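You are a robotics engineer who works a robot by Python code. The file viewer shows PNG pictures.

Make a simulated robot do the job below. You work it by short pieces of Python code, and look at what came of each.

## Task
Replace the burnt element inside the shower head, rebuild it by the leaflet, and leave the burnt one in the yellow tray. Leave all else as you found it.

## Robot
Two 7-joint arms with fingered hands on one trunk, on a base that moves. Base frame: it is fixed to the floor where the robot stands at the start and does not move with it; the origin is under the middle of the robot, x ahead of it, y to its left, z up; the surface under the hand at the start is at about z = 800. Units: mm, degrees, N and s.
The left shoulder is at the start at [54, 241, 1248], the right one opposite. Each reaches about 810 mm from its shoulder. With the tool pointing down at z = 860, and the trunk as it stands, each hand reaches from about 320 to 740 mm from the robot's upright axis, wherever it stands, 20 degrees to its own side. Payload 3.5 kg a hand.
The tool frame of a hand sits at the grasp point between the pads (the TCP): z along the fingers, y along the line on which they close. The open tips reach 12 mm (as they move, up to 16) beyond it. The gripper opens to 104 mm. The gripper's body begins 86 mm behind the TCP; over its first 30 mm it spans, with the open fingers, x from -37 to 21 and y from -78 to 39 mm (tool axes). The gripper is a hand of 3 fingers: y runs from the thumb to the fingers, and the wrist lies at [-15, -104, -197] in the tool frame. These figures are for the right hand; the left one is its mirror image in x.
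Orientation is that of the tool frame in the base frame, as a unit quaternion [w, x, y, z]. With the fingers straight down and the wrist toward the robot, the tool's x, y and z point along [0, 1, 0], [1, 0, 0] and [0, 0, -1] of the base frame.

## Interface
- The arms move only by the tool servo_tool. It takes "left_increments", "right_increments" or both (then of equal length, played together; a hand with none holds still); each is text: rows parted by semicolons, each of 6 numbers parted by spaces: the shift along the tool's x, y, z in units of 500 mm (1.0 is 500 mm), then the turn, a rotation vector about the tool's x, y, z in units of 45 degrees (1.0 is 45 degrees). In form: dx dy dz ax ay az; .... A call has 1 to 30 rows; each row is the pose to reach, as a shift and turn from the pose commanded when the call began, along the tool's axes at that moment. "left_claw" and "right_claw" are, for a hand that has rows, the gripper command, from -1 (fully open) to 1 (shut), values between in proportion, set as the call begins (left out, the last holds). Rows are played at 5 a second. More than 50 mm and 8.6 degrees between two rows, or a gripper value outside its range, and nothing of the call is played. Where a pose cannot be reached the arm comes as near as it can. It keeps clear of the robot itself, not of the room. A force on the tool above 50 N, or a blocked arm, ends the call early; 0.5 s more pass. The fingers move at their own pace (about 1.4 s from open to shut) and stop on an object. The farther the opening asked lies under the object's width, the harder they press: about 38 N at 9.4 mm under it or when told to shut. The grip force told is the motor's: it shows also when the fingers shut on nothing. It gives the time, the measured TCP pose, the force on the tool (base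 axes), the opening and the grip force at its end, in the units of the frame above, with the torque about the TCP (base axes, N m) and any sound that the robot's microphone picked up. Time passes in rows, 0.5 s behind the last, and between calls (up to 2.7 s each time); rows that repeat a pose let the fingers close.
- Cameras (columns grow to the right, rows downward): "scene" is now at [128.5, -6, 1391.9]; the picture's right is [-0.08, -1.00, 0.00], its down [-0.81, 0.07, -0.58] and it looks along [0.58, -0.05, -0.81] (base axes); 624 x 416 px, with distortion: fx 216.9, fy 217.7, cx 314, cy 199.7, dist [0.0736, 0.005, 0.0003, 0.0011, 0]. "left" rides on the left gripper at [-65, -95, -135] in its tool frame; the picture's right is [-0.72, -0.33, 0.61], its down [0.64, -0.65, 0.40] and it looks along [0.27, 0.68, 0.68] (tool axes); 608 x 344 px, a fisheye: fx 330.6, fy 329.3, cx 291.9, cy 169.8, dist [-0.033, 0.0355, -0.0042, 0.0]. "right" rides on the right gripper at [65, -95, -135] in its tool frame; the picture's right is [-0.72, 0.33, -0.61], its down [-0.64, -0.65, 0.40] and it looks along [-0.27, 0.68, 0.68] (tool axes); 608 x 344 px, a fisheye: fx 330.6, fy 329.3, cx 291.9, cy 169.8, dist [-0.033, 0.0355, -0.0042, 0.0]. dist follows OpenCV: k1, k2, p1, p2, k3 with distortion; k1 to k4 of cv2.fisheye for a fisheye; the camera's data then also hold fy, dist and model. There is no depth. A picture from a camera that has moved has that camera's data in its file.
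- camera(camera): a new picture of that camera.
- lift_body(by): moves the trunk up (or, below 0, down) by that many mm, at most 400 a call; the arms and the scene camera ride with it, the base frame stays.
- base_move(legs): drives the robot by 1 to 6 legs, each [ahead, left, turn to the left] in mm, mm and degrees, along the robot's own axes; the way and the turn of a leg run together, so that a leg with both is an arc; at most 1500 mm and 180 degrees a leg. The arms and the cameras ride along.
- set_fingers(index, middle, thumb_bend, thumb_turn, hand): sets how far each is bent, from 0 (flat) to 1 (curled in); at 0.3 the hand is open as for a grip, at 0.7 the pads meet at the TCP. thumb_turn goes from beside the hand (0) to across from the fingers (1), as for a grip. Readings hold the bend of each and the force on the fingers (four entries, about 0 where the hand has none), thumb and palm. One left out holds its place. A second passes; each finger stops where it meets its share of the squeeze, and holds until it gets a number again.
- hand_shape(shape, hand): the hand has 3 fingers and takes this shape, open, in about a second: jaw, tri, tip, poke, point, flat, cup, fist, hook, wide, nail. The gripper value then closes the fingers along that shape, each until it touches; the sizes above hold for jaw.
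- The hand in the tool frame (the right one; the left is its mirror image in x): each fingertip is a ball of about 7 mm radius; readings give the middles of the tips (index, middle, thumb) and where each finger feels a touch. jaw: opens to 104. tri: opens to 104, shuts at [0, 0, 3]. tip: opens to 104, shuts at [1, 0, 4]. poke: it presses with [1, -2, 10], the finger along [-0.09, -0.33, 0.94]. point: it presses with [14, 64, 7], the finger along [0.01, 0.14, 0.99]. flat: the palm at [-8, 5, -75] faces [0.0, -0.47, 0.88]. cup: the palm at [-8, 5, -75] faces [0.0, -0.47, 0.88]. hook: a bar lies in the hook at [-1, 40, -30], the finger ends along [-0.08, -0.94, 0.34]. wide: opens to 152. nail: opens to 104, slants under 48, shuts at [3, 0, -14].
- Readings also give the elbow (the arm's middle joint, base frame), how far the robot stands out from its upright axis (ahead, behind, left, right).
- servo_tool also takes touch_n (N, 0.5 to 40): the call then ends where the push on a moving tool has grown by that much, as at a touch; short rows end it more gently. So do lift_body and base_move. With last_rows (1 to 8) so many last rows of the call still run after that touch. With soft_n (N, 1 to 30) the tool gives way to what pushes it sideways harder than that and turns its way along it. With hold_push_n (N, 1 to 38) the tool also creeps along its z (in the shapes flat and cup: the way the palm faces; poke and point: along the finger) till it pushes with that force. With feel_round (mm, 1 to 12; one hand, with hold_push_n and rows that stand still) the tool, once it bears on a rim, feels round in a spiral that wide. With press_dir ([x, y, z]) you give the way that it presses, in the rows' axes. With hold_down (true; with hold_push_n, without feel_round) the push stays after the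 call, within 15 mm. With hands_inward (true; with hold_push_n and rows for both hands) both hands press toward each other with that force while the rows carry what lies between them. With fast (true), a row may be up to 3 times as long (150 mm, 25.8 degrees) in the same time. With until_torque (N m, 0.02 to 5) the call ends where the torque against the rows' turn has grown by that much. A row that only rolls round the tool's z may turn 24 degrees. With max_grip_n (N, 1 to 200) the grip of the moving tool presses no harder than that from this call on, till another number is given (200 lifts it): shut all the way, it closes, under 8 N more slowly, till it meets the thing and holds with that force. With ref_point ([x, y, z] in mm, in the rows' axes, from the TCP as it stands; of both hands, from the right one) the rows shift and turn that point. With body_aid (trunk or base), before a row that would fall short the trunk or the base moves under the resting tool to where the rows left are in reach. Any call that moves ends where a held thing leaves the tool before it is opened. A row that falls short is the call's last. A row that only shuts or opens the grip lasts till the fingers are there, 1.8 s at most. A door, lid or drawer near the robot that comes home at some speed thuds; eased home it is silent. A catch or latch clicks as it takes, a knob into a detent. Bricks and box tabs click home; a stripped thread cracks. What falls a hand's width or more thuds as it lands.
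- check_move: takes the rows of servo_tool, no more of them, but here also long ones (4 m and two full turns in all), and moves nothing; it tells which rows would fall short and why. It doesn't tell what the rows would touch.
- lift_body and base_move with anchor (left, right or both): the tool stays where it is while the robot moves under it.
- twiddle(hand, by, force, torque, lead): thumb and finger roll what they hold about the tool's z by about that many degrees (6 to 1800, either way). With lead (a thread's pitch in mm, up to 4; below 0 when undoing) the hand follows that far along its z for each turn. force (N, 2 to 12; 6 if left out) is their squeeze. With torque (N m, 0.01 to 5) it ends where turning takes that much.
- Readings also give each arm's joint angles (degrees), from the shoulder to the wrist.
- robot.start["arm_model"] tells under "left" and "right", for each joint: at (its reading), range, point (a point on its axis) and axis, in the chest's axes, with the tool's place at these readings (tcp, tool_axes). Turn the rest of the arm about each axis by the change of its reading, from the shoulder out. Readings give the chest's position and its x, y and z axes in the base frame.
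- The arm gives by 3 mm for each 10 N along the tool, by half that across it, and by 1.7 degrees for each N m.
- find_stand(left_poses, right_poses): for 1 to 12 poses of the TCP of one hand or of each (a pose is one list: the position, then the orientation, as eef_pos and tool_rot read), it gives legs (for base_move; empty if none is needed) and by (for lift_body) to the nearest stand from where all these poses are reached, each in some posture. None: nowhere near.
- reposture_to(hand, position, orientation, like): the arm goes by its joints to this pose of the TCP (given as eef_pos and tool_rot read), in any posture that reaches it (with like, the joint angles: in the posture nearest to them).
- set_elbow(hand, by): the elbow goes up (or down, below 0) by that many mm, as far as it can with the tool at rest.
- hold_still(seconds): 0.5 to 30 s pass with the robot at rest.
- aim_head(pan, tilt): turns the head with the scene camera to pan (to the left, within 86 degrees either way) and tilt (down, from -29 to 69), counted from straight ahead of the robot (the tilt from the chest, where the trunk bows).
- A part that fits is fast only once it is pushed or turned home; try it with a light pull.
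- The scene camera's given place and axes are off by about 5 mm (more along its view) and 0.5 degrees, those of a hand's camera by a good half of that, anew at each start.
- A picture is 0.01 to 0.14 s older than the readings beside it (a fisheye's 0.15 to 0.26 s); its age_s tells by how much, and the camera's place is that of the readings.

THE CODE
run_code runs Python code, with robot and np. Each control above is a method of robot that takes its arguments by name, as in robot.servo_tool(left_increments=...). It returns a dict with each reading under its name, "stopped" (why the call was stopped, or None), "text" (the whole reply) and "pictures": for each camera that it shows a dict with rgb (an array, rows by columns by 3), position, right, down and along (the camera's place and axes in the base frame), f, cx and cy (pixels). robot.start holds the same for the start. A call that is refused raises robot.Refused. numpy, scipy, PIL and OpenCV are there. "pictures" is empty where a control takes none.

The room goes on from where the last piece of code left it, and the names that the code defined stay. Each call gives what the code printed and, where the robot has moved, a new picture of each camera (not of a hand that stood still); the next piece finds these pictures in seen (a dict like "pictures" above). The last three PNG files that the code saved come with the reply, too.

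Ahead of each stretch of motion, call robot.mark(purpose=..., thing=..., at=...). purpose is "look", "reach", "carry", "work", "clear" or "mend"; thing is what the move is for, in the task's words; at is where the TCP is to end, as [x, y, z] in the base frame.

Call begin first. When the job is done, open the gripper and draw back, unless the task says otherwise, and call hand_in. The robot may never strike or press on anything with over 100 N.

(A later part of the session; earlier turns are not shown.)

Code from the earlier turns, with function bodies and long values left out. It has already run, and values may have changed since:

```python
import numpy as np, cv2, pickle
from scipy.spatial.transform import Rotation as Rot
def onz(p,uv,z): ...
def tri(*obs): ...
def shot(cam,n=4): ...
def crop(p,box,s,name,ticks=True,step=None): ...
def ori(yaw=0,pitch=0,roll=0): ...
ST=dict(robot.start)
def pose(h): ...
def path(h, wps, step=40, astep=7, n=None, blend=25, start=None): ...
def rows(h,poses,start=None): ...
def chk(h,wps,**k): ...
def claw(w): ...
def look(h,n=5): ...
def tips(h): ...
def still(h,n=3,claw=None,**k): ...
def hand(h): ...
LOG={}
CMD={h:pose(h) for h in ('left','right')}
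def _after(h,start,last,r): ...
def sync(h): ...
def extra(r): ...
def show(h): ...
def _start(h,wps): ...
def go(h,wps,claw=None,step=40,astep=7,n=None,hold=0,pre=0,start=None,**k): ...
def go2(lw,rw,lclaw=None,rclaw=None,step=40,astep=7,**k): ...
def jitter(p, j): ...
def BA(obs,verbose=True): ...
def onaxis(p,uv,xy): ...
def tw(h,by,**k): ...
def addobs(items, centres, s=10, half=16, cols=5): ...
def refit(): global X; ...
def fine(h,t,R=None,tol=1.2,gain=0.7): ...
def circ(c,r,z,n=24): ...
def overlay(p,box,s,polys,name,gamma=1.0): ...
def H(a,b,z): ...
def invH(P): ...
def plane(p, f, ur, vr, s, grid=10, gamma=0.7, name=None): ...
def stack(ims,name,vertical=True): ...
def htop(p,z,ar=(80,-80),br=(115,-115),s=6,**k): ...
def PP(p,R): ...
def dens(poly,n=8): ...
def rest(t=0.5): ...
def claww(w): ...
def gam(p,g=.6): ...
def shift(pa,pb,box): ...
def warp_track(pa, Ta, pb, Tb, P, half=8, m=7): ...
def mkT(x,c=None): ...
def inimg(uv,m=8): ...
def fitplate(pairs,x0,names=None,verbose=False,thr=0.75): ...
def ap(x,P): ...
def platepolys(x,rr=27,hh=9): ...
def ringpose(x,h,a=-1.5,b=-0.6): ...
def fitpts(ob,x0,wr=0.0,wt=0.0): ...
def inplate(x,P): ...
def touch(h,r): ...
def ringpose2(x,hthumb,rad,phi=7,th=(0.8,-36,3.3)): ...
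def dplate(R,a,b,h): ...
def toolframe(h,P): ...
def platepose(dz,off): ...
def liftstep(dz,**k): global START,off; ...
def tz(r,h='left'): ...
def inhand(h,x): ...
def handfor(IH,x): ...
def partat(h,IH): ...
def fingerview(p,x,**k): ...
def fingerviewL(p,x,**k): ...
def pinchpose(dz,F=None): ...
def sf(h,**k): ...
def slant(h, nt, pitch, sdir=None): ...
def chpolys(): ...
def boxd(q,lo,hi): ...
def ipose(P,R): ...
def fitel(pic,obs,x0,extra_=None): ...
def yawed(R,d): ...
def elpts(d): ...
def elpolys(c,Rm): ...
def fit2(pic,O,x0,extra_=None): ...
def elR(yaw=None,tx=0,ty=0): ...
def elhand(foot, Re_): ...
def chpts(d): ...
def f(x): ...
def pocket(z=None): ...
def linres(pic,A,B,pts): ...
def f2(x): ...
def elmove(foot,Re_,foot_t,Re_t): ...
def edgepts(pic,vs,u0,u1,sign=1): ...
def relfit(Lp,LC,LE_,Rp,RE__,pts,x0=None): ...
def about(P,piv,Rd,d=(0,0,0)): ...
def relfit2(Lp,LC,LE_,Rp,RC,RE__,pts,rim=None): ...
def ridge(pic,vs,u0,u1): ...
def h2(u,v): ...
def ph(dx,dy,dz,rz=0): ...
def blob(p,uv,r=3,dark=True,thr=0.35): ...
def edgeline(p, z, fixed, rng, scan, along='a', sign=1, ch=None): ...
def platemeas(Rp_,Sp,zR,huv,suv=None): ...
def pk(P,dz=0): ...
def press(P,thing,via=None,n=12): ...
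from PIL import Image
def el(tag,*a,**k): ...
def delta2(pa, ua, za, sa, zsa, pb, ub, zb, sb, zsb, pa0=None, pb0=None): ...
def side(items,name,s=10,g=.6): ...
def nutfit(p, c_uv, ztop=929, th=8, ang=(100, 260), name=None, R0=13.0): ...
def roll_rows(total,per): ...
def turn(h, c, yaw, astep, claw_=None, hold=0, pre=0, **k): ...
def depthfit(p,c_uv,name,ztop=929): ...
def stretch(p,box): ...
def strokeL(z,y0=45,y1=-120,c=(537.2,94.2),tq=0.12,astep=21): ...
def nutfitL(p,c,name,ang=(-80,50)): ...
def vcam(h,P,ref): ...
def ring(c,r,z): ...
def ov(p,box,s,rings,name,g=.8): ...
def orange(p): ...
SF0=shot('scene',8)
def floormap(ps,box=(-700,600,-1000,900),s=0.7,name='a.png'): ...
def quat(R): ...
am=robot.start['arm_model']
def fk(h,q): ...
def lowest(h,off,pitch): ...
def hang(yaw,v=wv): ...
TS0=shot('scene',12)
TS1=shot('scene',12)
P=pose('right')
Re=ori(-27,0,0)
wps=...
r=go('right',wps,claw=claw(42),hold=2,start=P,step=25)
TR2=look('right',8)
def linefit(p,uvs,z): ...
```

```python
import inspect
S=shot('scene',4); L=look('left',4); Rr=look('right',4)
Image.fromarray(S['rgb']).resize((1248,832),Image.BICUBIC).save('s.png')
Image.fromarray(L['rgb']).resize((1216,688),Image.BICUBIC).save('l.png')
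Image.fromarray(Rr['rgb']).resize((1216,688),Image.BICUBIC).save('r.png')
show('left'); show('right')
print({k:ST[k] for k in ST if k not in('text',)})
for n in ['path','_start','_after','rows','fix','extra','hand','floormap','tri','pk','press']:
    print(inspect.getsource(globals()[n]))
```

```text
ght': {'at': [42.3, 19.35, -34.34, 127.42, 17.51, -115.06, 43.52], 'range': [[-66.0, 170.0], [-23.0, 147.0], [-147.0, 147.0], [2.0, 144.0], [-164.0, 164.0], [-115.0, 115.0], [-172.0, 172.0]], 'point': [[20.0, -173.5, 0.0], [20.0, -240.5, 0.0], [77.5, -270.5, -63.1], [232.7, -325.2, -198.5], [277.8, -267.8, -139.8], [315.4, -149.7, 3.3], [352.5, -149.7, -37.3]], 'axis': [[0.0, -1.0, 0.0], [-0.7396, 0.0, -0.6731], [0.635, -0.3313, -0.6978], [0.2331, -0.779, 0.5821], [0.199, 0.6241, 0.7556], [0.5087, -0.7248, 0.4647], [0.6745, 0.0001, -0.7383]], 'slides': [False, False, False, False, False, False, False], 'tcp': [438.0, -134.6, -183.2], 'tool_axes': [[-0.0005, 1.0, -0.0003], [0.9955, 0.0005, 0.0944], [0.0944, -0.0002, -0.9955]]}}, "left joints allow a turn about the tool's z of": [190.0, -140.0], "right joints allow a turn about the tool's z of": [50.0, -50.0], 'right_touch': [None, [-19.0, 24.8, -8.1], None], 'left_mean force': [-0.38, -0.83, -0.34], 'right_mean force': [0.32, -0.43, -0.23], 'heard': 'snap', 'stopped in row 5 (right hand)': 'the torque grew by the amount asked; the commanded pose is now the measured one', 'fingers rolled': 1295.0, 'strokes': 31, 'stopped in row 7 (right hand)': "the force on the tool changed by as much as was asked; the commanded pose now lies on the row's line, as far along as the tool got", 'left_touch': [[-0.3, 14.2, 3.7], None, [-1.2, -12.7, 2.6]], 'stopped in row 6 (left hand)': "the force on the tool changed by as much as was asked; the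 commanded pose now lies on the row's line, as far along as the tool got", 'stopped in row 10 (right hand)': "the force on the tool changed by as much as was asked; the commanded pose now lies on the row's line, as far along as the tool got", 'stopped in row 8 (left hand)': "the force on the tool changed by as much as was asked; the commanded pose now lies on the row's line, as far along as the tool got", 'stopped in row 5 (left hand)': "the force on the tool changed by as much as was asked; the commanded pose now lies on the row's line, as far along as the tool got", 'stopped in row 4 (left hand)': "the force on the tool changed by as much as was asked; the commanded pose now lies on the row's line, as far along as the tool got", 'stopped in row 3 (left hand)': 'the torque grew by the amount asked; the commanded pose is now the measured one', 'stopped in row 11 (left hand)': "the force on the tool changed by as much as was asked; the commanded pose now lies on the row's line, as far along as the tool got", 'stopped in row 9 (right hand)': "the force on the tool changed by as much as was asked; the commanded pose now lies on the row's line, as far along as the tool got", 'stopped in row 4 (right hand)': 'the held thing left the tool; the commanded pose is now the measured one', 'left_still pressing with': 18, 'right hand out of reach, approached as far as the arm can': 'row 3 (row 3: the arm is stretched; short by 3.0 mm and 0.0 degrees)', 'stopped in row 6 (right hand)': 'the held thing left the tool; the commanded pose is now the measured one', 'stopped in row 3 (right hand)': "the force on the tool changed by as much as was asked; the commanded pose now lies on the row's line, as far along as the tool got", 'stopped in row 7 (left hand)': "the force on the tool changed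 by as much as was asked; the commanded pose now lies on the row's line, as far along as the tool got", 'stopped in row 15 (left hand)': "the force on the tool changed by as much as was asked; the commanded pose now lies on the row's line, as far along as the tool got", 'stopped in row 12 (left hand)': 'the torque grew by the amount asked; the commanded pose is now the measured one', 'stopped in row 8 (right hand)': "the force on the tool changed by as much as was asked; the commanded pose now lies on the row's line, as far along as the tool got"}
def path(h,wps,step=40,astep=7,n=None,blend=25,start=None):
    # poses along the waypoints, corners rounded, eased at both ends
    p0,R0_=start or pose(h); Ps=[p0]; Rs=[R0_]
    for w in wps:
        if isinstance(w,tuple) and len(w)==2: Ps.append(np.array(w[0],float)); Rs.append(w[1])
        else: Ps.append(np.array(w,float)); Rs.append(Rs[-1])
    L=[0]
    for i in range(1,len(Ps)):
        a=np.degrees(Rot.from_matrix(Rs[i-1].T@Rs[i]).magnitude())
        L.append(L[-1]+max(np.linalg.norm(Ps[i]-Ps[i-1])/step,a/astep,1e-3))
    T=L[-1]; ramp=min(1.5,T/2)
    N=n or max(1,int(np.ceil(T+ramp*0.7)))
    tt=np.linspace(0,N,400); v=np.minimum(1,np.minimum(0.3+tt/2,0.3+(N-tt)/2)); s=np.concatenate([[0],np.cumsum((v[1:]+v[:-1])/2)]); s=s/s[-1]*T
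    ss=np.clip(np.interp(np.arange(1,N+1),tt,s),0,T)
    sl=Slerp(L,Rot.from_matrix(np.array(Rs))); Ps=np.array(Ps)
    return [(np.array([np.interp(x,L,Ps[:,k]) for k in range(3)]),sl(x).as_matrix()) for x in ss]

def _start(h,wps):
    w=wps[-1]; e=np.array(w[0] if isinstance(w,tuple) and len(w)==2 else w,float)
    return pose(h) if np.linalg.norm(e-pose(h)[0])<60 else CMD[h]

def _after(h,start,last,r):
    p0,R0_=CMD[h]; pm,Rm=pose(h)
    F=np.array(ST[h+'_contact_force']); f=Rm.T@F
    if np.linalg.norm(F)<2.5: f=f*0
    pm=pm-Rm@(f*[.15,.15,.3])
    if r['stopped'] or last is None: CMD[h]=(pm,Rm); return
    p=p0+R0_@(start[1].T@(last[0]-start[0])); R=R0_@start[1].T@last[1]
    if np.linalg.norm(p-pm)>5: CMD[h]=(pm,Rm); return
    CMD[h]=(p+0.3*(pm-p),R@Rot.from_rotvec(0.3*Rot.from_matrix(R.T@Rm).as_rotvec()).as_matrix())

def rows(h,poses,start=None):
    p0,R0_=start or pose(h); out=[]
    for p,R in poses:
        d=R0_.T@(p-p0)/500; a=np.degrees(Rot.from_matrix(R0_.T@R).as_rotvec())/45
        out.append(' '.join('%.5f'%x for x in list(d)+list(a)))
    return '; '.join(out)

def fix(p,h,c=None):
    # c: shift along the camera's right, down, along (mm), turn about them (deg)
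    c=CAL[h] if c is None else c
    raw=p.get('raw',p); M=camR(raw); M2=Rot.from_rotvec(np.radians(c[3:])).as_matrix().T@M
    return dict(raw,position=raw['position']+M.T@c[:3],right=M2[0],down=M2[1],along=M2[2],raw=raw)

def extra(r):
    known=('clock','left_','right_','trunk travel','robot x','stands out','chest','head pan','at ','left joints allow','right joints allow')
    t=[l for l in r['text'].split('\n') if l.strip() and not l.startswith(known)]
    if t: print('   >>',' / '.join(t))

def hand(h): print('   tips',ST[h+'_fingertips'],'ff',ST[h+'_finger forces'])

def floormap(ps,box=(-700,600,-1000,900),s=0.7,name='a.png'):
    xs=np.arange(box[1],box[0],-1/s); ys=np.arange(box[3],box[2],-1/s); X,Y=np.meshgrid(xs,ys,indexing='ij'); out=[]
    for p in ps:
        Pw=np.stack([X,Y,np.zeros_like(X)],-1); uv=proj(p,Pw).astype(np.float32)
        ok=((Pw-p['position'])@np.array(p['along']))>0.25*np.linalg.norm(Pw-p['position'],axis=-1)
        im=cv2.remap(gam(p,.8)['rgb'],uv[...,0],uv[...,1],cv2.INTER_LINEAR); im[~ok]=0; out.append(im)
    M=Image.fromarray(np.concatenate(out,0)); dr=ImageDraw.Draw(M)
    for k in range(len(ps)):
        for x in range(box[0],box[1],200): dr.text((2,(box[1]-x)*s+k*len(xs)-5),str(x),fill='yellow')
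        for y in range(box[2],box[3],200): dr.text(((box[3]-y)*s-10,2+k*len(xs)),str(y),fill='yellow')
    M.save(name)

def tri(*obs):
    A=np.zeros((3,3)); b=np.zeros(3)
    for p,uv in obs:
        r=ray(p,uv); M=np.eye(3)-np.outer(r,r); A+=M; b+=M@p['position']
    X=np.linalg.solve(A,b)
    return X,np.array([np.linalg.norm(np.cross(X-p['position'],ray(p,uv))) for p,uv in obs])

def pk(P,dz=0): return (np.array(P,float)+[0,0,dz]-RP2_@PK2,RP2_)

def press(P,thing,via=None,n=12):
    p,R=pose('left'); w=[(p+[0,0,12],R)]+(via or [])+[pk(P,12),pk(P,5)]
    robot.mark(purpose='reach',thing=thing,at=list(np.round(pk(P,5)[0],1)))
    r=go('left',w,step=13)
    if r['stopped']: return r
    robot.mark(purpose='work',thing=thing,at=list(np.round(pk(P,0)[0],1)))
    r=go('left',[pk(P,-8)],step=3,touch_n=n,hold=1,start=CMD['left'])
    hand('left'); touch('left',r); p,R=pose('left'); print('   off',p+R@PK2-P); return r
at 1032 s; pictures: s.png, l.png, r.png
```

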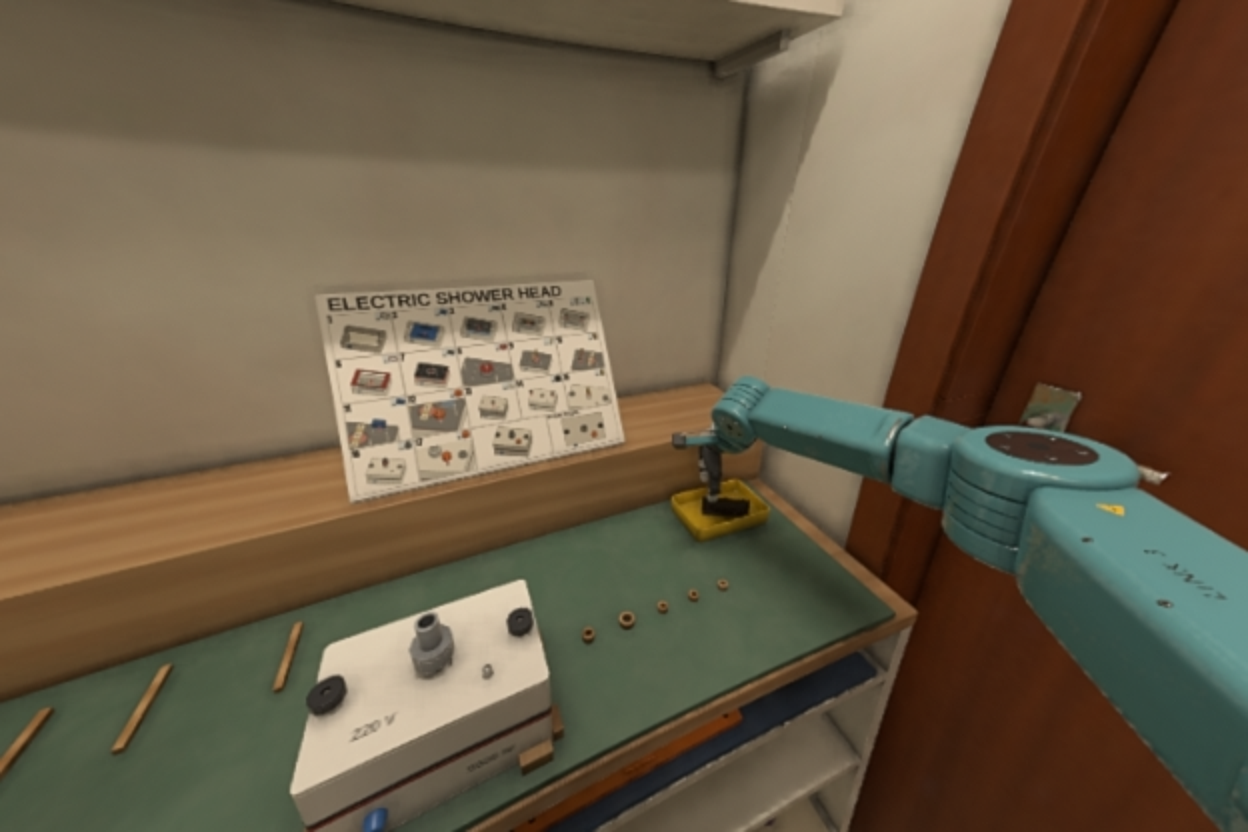

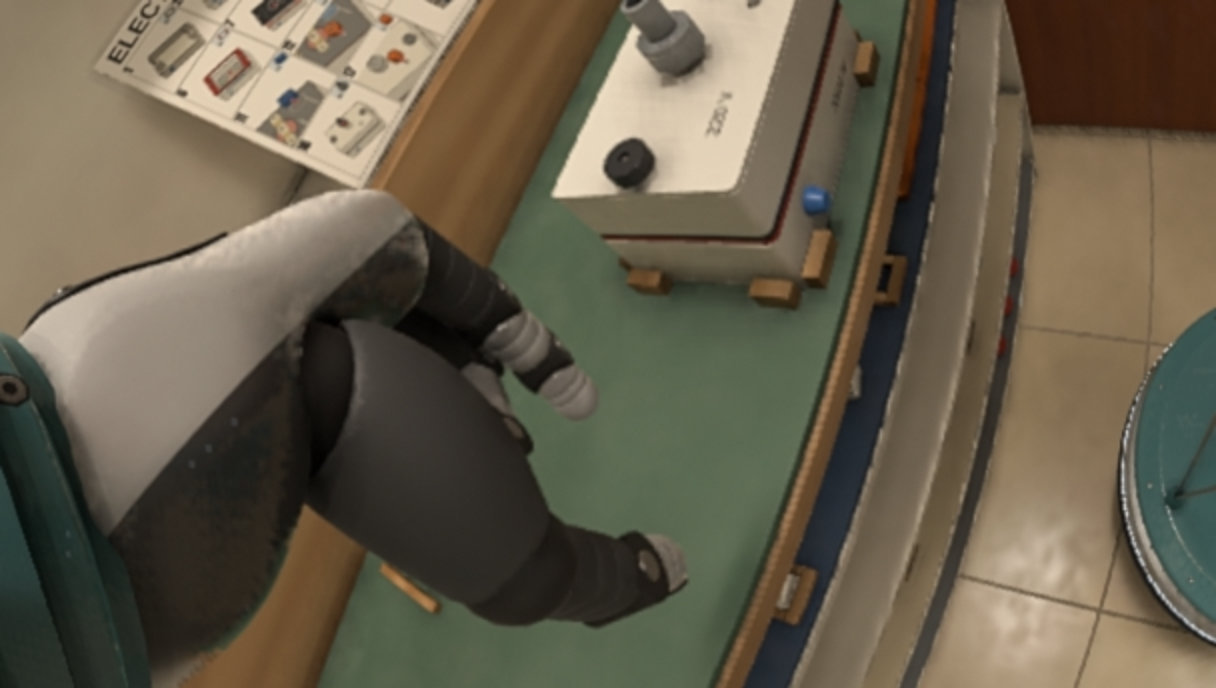

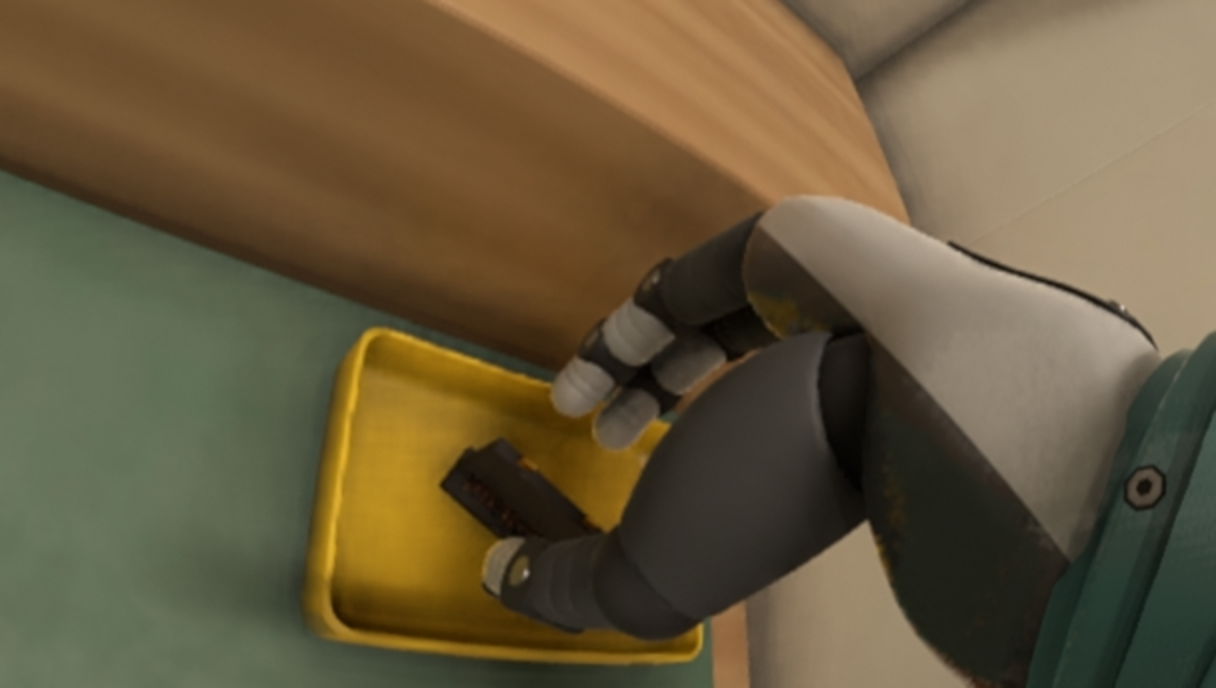

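```python
robot.mark(purpose='mend',thing='burnt element (out of the tray, which is borrowed to fetch the fallen knob)',at=[683,-476.5,845])
r=go('right',[((683,-470,884),ori(-30)),((683,-476.5,872),ori(-30))],step=20,hold=2)
hand('right')
E1=look('right',4)
d=np.array([np.cos(np.radians(59.5)),np.sin(np.radians(59.5)),0]); c=np.array([683,-476.5,850.])
n_=np.array([d[1],-d[0],0])
rect=np.array([c+a*d+b*n_ for a,b in [(-42,-3.5),(42,-3.5),(42,3.5),(-42,3.5),(-42,-3.5)]])
ov(E1,(150,130,400,344),4,[rect],'a.png',g=.55)
```

```text
right p [ 683.1 -478.2  871. ] ypr [-30.25   0.21   0.14] F [0.1, 0.5, -0.4] T [0.01, 0.0, 0.0] w 41.2 g 0.0 | t 1033.5
   tips [[5.9, 27.6, 3.8], [-10.8, 27.9, 4.1], [0.9, -29.1, 2.6]] ff [0.1, 0.0, 0.0, 0.0, 0.0, 0.0]
at 1034 s; pictures: scene, right, a.png
```

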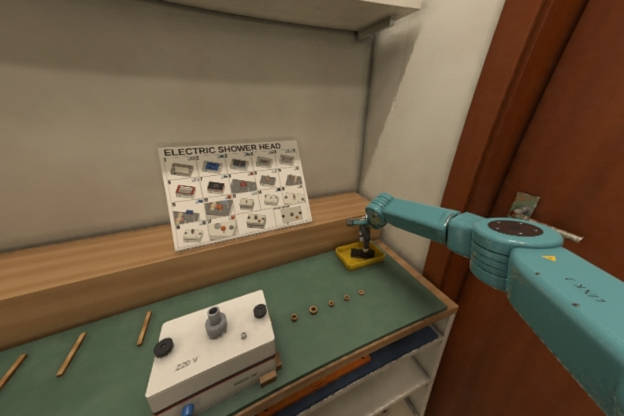

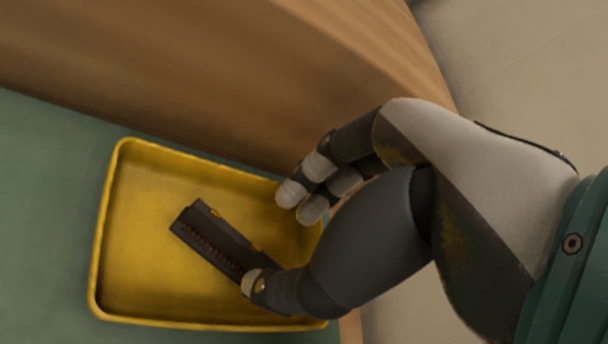

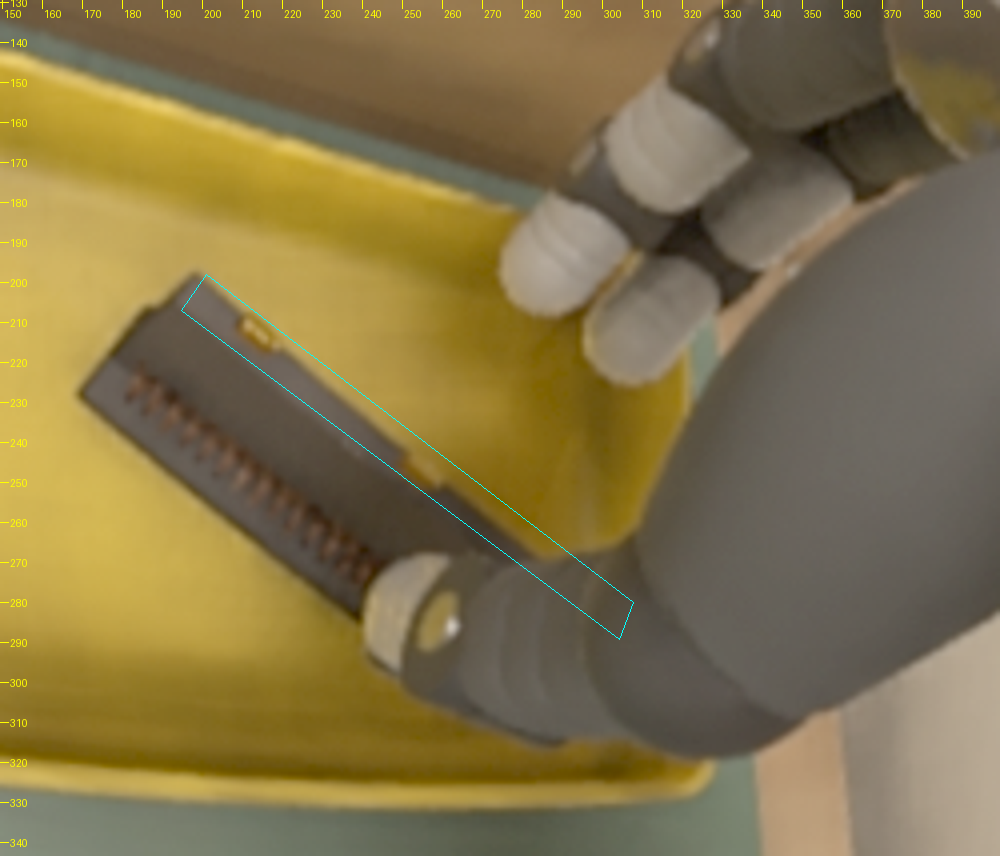

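```python
side([(Rr,(240,232),30),(E1,(190,212),30)],'b.png',s=10,g=.5)
print(tri((Rr,(249.3,218.3)),(E1,(197.7,197.3))))
print(tri((Rr,(219.8,241.5)),(E1,(168.7,227.3))))
print(type(LOG), list(LOG.keys())[:60] if isinstance(LOG,dict) else len(LOG))
```

```text
(array([ 709.67, -442.08,  845.09]), array([0.07, 0.07]))
(array([ 698.38, -434.32,  817.21]), array([0.36, 0.36]))
<class 'dict'> ['knob_grip', 'knob_tips', 'knob_put', 'nutR_start', 'nutR_off', 'nutR_put', 'nutL_start', 'nutL_off', 'nutL_put', 'cover_grip', 'cover_tips', 'cover_12', 'cover_put', 'cover_open', 'plate_grip', 'plate_tips', 'plate_put', 'plate_open', 'plate_up', 'burnt_grip', 'nutL_grip2', 'knob_grip2']
at 1034 s; pictures: a1.png, b.png
```

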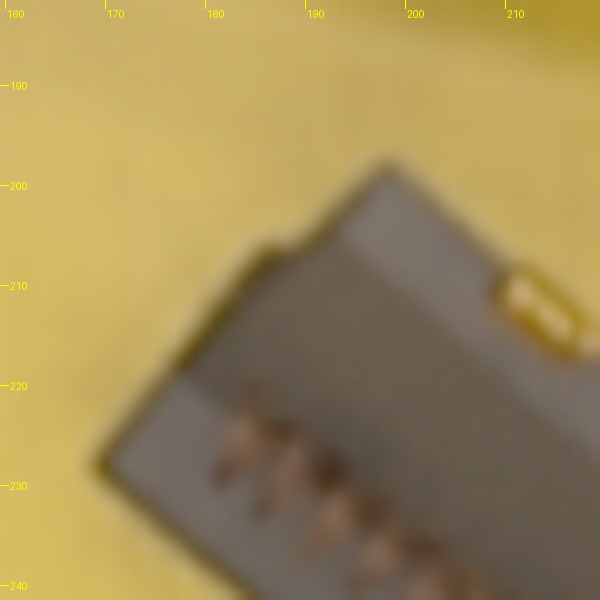

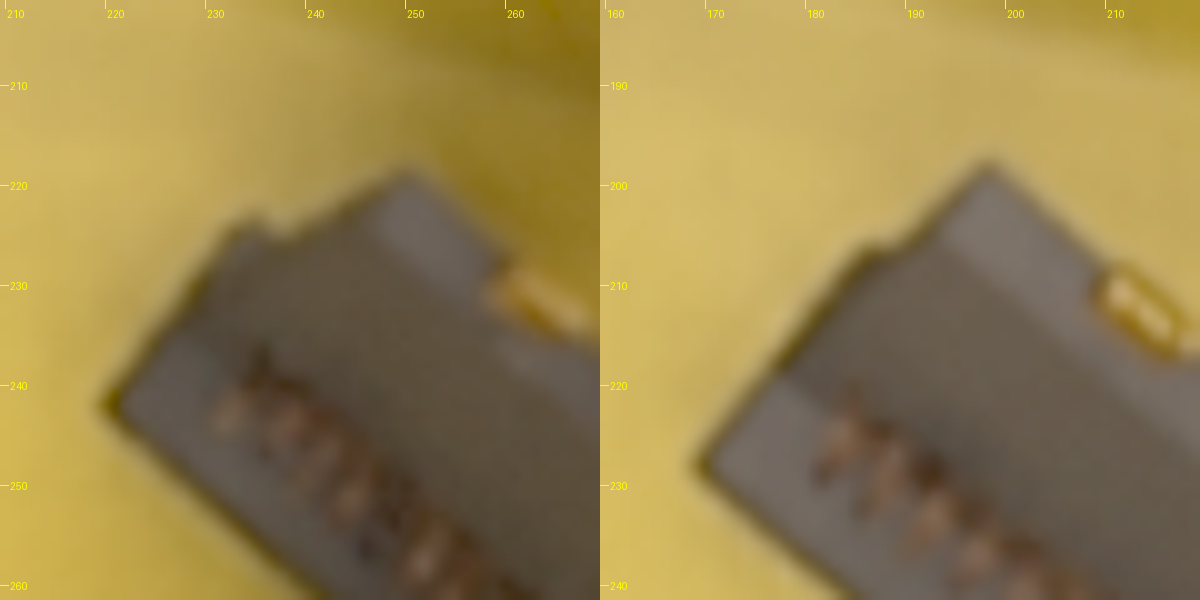

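```python
a=onz(E1,(197.7,197.3),845); b=onz(E1,(282,266.5),845); print(a,b,np.degrees(np.arctan2(*(a-b)[[1,0]])))
a2=onz(E1,(168.7,227.3),817); b2=onz(E1,(239,284.5),817); print(a2,b2,np.degrees(np.arctan2(*(a2-b2)[[1,0]])))
print(onz(E1,(214,212),846),onz(E1,(255.5,246),846))
print(LOG['burnt_grip'])
```

```text
[ 709.63 -442.09  845.  ] [ 673.99 -498.74  845.  ] 57.819115803509725
[ 698.07 -434.34  817.  ] [ 665.79 -483.55  817.  ] 56.73124633319353
[ 702.19 -452.15  846.  ] [ 685.19 -479.43  846.  ]
(array([530.9,  10.6, 850.7]), array([[-0.88,  0.46,  0.11],
       [ 0.47,  0.87,  0.17],
       [-0.02,  0.2 , -0.98]]), [[6.2, 49.7, 3.8], [-8.3, 3.1, -0.3], [4.8, -6.1, 2.3]])
at 1034 s; pictures: none, as the robot has not moved
```

```python
Rg=ori(-32.5); c=np.array([683.5,-476.5,841.])+Rg@np.array([1.5,0.5,0])
r=go('right',[(c,Rg)],claw=claw(28),step=10,touch_n=5,hold=1)
r=still('right',8,claw=1,max_grip_n=9); hand('right'); touch('right',r)
LOG['burnt_grip2']=pose('right')
```

```text
right p [ 683.  -474.3  841.5] ypr [-32.1   -0.1    0.06] F [0.7, -0.6, -0.6] T [-0.02, -0.05, 0.01] w 27.8 g 0.2 | t 1035.2
right p [ 683.7 -472.1  843. ] ypr [-32.1   -0.04   0.16] F [-1.2, 1.1, 3.1] T [-0.07, 0.02, 0.03] w 0.8 g 8.7 | t 1037.6
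   tips [[5.0, 7.4, 4.4], [-11.0, 10.8, 4.4], [0.2, -8.6, 3.6]] ff [5.0, 6.2, 0.0, 0.0, 11.4, 0.0]
    ['right_touch: [[8.4, 8.6, 9.7], [-14.2, 8.4, 12.4], [-2.4, -6.9, 8.1]]']
at 1038 s; pictures: scene, right
```

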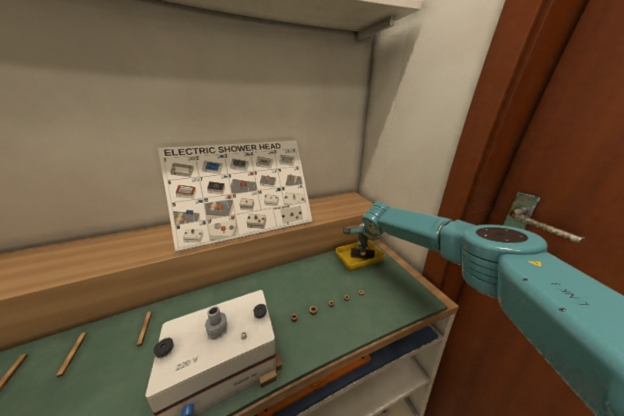

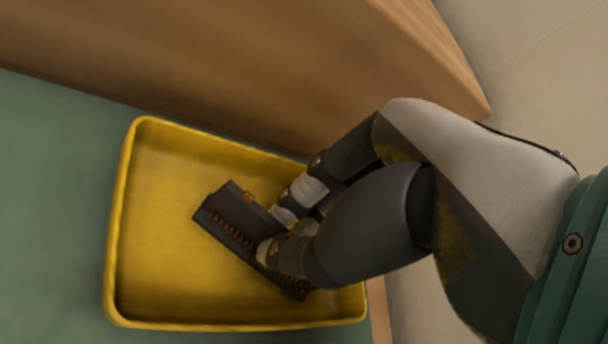

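```python
E2=look('right',5)
crop(gam(E2,.5),(180,150,360,310),6,'a.png')
print(tri((E1,(197.7,197.3)),(E2,(231.5,178.5))))
```

```text
(array([ 704.68, -437.22,  856.63]), array([0.35, 0.35]))
at 1038 s; pictures: a.png
```

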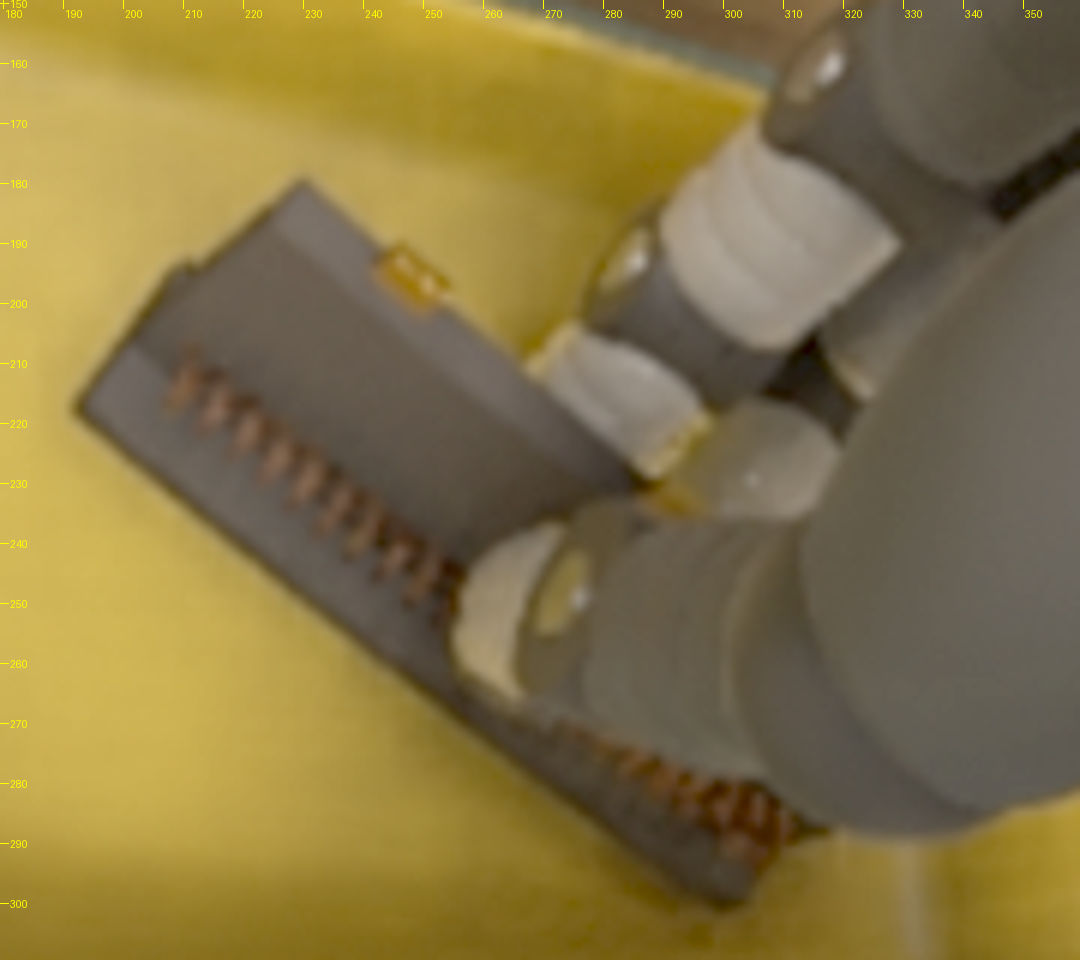

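```python
robot.mark(purpose='mend',thing='burnt element (set on the mat for the time being)',at=[670,-310,839])
p,R=pose('right')
r=go('right',[(p+[0,0,14],R),(p+[-1,4,40],R)],step=10,hold=1); hand('right')
E3=look('right',2); crop(gam(E3,.6),(120,100,420,344),3,'a.png')
```

```text
right p [ 682.7 -471.   882. ] ypr [-32.1   -0.04   0.16] F [-0.2, 0.7, -0.1] T [0.03, -0.02, 0.0] w 0.7 g 8.7 | t 1039.2
   tips [[4.9, 9.2, 3.9], [-11.0, 10.8, 4.4], [0.2, -8.6, 3.6]] ff [5.3, 5.2, 0.0, 0.0, 10.7, 0.1]
at 1039 s; pictures: scene, right, a.png
```

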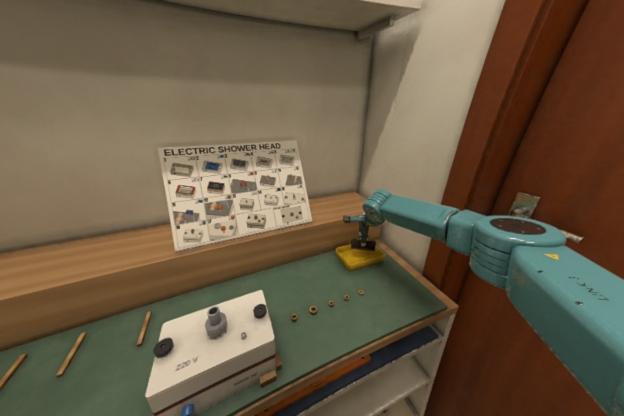

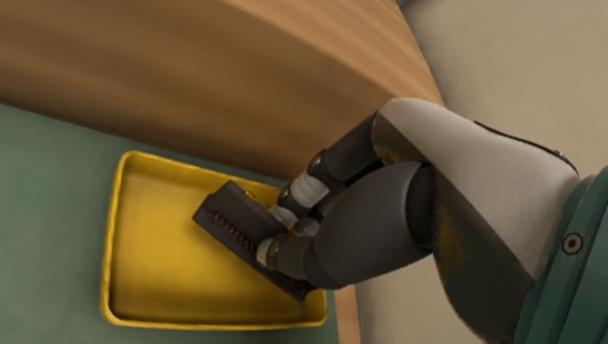

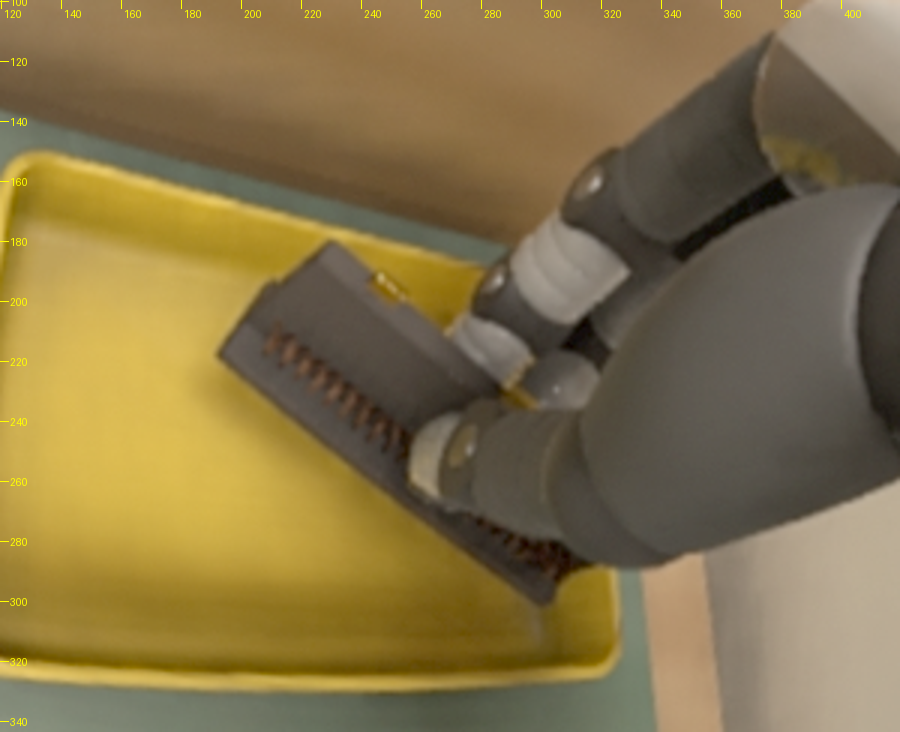

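```python
p,R=pose('right')
r=go('right',[((676,-400,884),R),((668,-325,876),R),((666,-312,850),R)],step=30)
r=go('right',[((666,-312,834),R)],step=3,touch_n=2.5,hold=1,start=CMD['right']); hand('right')
```

```text
right p [ 664.1 -312.1  849.5] ypr [-32.1   -0.04   0.16] F [0.2, 0.2, -0.2] T [0.01, 0.03, 0.02] w 0.7 g 9.1 | t 1041.0
right p [ 666.3 -311.3  840.4] ypr [-32.1   -0.15   0.21] F [-0.7, 0.3, 0.6] T [0.02, -0.02, -0.01] w 0.7 g 9.1 | t 1042.8
   >> stopped in row 6 (right hand): the force on the tool changed by as much as was asked; the commanded pose now lies on the row's line, as far along as the tool got
   tips [[5.4, 8.0, 3.9], [-11.0, 10.8, 4.4], [0.2, -8.6, 3.6]] ff [6.7, 4.5, 0.1, 0.0, 10.3, 0.0]
at 1043 s; pictures: scene, right
```

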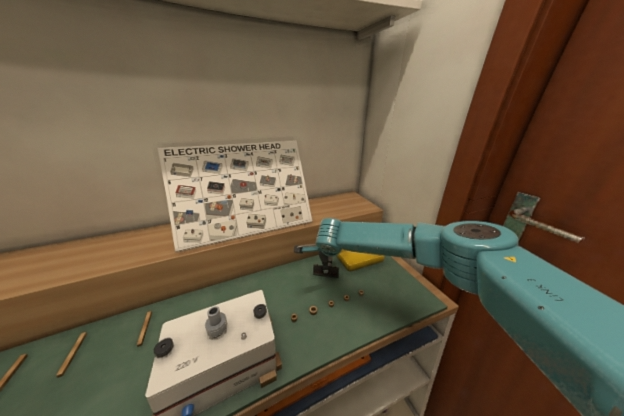

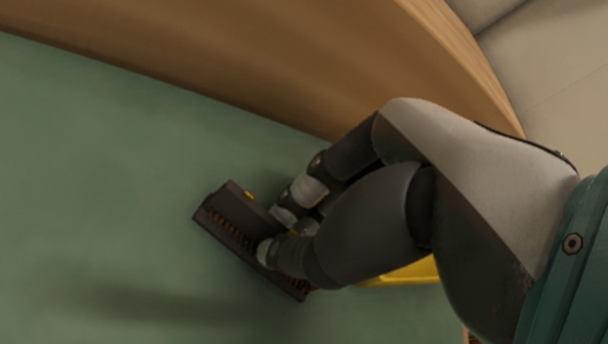

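```python
LOG['burnt_mat']=pose('right')
p,R=pose('right')
r=still('right',3,claw=claw(30))
robot.mark(purpose='mend',thing='yellow tray (borrowed as a scoop for the fallen knob)',at=[638,-466,829])
r=go('right',[(p+[0,0,30],R),((655,-380,880),ori(-20)),((640,-460,868),ori(-3)),((638,-466,860),ori(-2.5))],step=30,hold=2)
T1=look('right',4)
def trayrings(c,R,L=152,W=104,H=25):
    # c: centre of the underside; R columns: along, across, up
    out=[]
    for z in (0,H):
        out.append(np.concatenate([np.linspace(c+R@np.array([a0*L/2,b0*W/2,z]),c+R@np.array([a1*L/2,b1*W/2,z]),12) for (a0,b0),(a1,b1) in [((-1,-1),(1,-1)),((1,-1),(1,1)),((1,1),(-1,1)),((-1,1),(-1,-1))]]))
    return out
Rt=Rot.from_euler('z',87.5,degrees=True).as_matrix()
ov(T1,(60,0,460,344),3,trayrings(np.array([688.8,-466.2,812]),Rt),'a.png',g=.7)
```

```text
right p [ 666.3 -311.2  840.2] ypr [-32.1   -0.15   0.21] F [0.2, -0.8, -0.5] T [0.01, 0.0, 0.0] w 30.4 g 0.0 | t 1044.5
right p [ 638.8 -465.9  861.1] ypr [-2.84  0.08 -0.08] F [0.2, -0.5, -0.3] T [0.01, -0.01, -0.03] w 30.4 g 0.1 | t 1046.6
at 1047 s; pictures: scene, right, a.png
```

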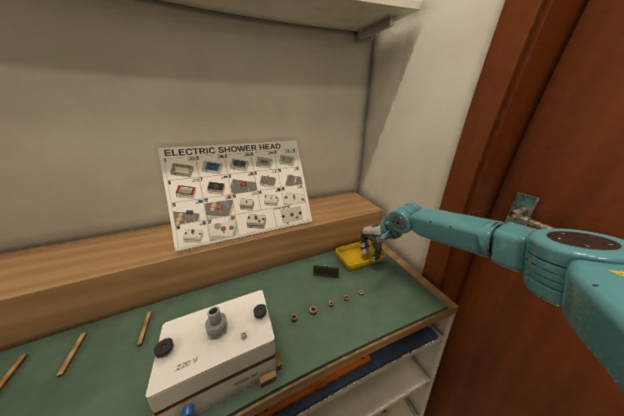

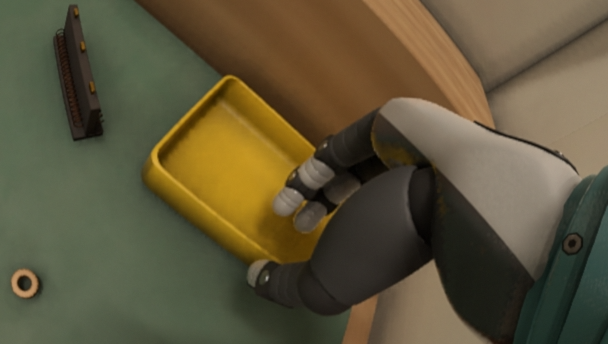

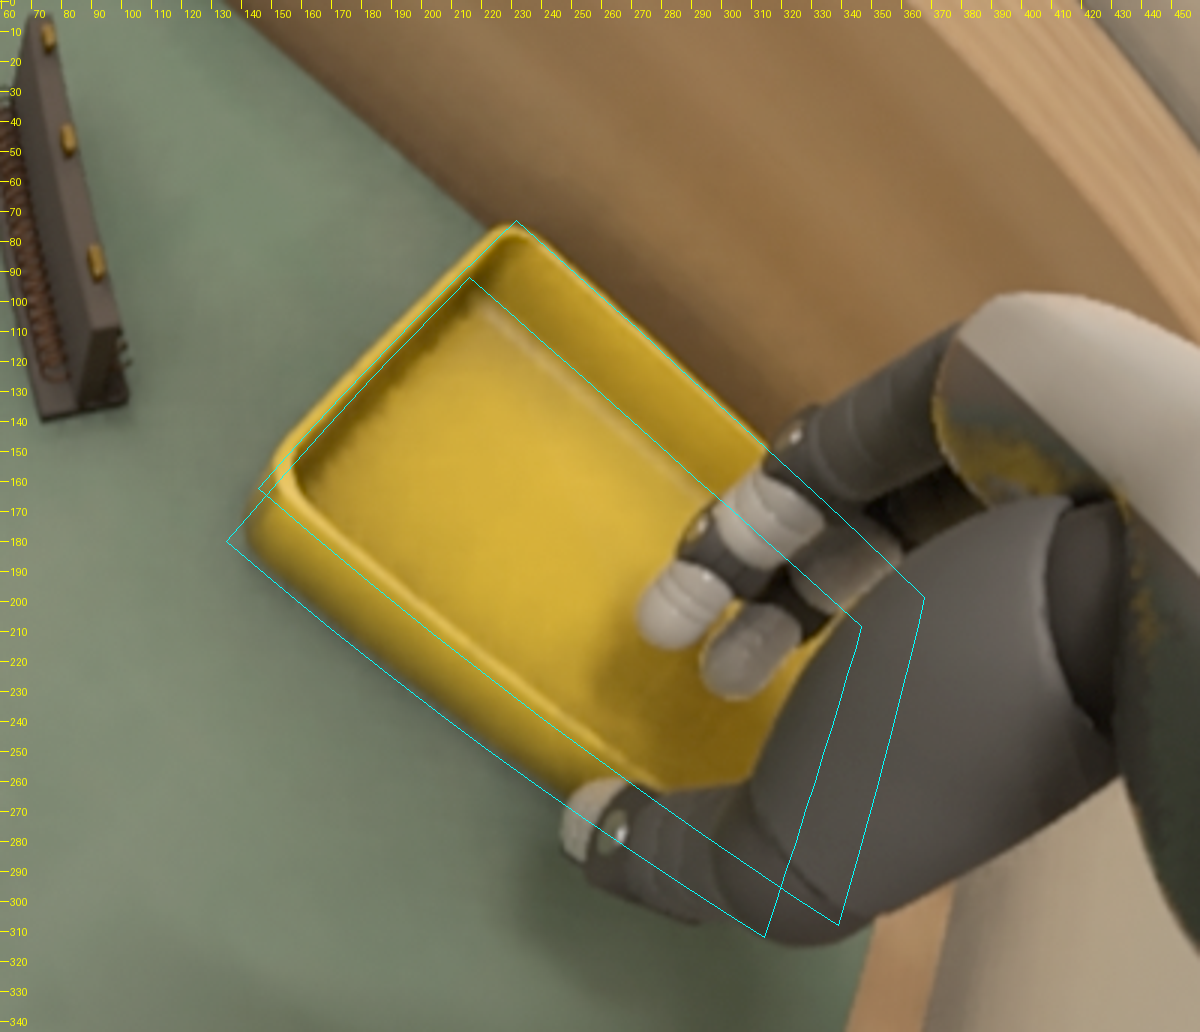

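```python
def Rz(a): return Rot.from_euler('z',a,degrees=True).as_matrix()
def Lgrip(psi,beta=14):
    a=np.array([np.cos(np.radians(psi)),np.sin(np.radians(psi)),0]); up=np.array([0,0,1.])
    z=a*np.cos(np.radians(beta))+up*np.sin(np.radians(beta)); x=up*np.cos(np.radians(beta))-a*np.sin(np.radians(beta))
    return np.stack([x,np.cross(z,x),z],1)
print({k:ST[k] for k in ST if ('joint' in k or 'elbow' in k or 'chest' in k or 'stands' in k or 'trunk' in k) and 'model' not in k})
for psi in (-20,-35,-50):
    C=np.array([550,90,1070.]); a=Rz(psi)@[1,0,0]; rgt=Rz(psi)@[0,-1,0]
    RL=Lgrip(psi); PL=C-a*62
    print('psi',psi,PL)
    for h,wps in (('left',[(PL-a*60,RL),(PL,RL)]),('right',[((620,-400,950),ori(5)),((560,-150,1075),ori(psi+70)),(C+rgt*50+[0,0,5],ori(psi+90))])):
        r=robot.check_move(**{h+'_increments':rows(h,path(h,wps,step=50,astep=8))}); print(h,r['text'][:500])
```

```text
{'left_joint angles': [106.7, 81.5, -86.4, 131.7, 90.9, -60.8, 11.8], 'left_elbow': [152.4, 535.0, 1162.2], 'right_joint angles': [89.6, 58.7, -92.1, 65.9, 80.4, -41.5, 15.0], 'right_elbow': [259.2, -483.1, 1115.0], 'trunk travel left (down, up)': [-247.0, 507.0], 'stands out': [698.0, 240.0, 600.0, 546.0], 'chest position': [62.4, 0.3, 1153.1], 'chest axes': [[0.9849, 0.0, -0.173], [0.0, 1.0, 0.0], [0.173, 0.0, 0.9849]], "left joints allow a turn about the tool's z of": [190.0, -140.0], "right joints allow a turn about the tool's z of": [90.0, -40.0]}
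psi -20 [ 491.74  111.21 1070.  ]
left left hand would fall short: row 4, 5, 6, 7, 8, 9, 10, 11, 12, 13, 14, 15, 16, 17, 18 (row 4: joint 4 at its end (1 is at the shoulder); short by 5.0 mm and 4.0 degrees; another posture of the arm reaches the last pose; with body_aid the robot looks for a place from which the rows are in reach)
left fingertips at the last pose, as now bent (base frame): [[486.0, 83.0, 1071.0], [449.0, 132.0, 1067.0], [505.0, 139.0, 1070.0]]
right every row is in reach
right fingertips at the last pose, as now bent (base frame): [[533.0, 65.0, 1070.0], [550.0, 60.0, 1069.0], [523.0, 20.0, 1071.0]]
psi -35 [ 499.21  125.56 1070.  ]
left left hand would fall short: row 5, 6, 7, 8, 9, 10, 11, 12, 13, 14, 15, 16, 17 (row 5: joint 4 at its end (1 is at the shoulder); short by 4.0 mm and 4.0 degrees; another posture of the arm reaches the last pose; with body_aid the robot looks for a place from which the rows are in reach)
left fingertips at the last pose, as now bent (base frame): [[486.0, 100.0, 1071.0], [463.0, 157.0, 1067.0], [519.0, 149.0, 1070.0]]
right every row is in reach
right fingertips at the last pose, as now bent (base frame): [[527.0, 69.0, 1070.0], [543.0, 60.0, 1069.0], [507.0, 29.0, 1071.0]]
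psi -50 [ 510.15  137.49 1070.  ]
left every row is in reach
left fingertips at the last pose, as now bent (base frame): [[491.0, 116.0, 1071.0], [483.0, 177.0, 1067.0], [535.0, 155.0, 1070.0]]
right every row is in reach
right fingertips at the last pose, as now bent (base frame): [[523.0, 75.0, 1069.0], [535.0, 62.0, 1069.0], [492.0, 42.0, 1071.0]]
at 1047 s; pictures: scene
```

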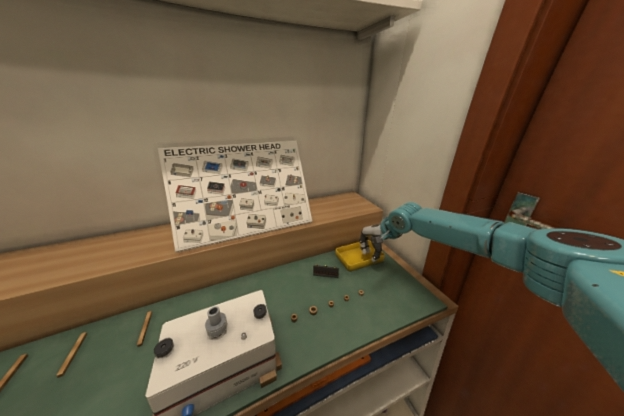

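```python
from scipy.optimize import least_squares
def chestT(pos=None,bow=None,yaw=0):
    if pos is None: return np.array(ST['chest position']),np.array(ST['chest axes']).T
    return np.array(pos,float),Rz(yaw)@Rot.from_euler('y',bow,degrees=True).as_matrix()
def fkw(h,q,ch=None):
    c,M=ch or chestT(); p,R,pts=fk(h,q); return c+M@p,M@R,c+pts@M.T
def ik(h,P,q0,ch=None,w=0.05,qn=None,wn=0):
    lo,hi=np.array(am[h]['range']).T; q0=np.clip(np.array(q0,float),lo+1e-3,hi-1e-3)
    def f(q):
        p,R,_=fkw(h,q,ch); e=[p-P[0],np.degrees(Rot.from_matrix(R@P[1].T).as_rotvec())*4,w*(q-q0)]
        if qn is not None: e.append(wn*(q-qn))
        return np.concatenate(e)
    s=least_squares(f,q0,bounds=(lo,hi)); return s.x,np.linalg.norm(s.fun[:6])
def simpath(h,ps,q0,ch=None,every=3):
    q=np.array(q0,float)
    for i,P in enumerate(ps):
        q,e=ik(h,P,q,ch)
        if i%every==0 or i==len(ps)-1:
            _,_,pts=fkw(h,q,ch); print(i,np.round(P[0]),'q',np.round(q),'e %.1f'%e,'elb',np.round(pts[3]),'wr',np.round(pts[5]))
    return q
for h in ('left','right'):
    p,R,pts=fkw(h,ST[h+'_joint angles']); print(h,p,pose(h)[0]); print(np.round(pts))
print(am['left']['range'],am['left']['at'])
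print(np.round(fk('left',np.zeros(7))[2]),np.round(fk('left',np.zeros(7))[0]),np.round(fk('left',np.zeros(7))[1],2))
```

```text
left [419.42 259.93 999.86] [ 419.3  259.7 1001.2]
[[  82.  174. 1150.]
 [  82.  241. 1150.]
 [  95.  330. 1151.]
 [ 154.  535. 1160.]
 [ 232.  485. 1175.]
 [ 351.  339. 1198.]
 [ 376.  318. 1153.]]
right [ 639.11 -466.58  860.05] [ 638.8 -465.9  861.1]
[[  82. -173. 1150.]
 [  82. -240. 1150.]
 [ 128. -318. 1141.]
 [ 260. -483. 1116.]
 [ 350. -500. 1097.]
 [ 534. -477. 1057.]
 [ 567. -478. 1013.]]
[[-66.0, 170.0], [-23.0, 147.0], [-147.0, 147.0], [2.0, 144.0], [-164.0, 164.0], [-115.0, 115.0], [-172.0, 172.0]] [17.18, 5.81, -17.5, 138.53, -2.54, -112.72, 17.28]
[[  20.  174.    0.]
 [  20.  240.    0.]
 [  20.  241.  -90.]
 [  49.  241. -302.]
 [  20.  240. -391.]
 [  20.  241. -580.]
 [  20.  241. -635.]] [ -15.  225. -800.] [[ 0.   0.8 -0.6]
 [ 1.  -0.   0. ]
 [ 0.  -0.6 -0.8]]
at 1047 s; pictures: none, as the robot has not moved
```

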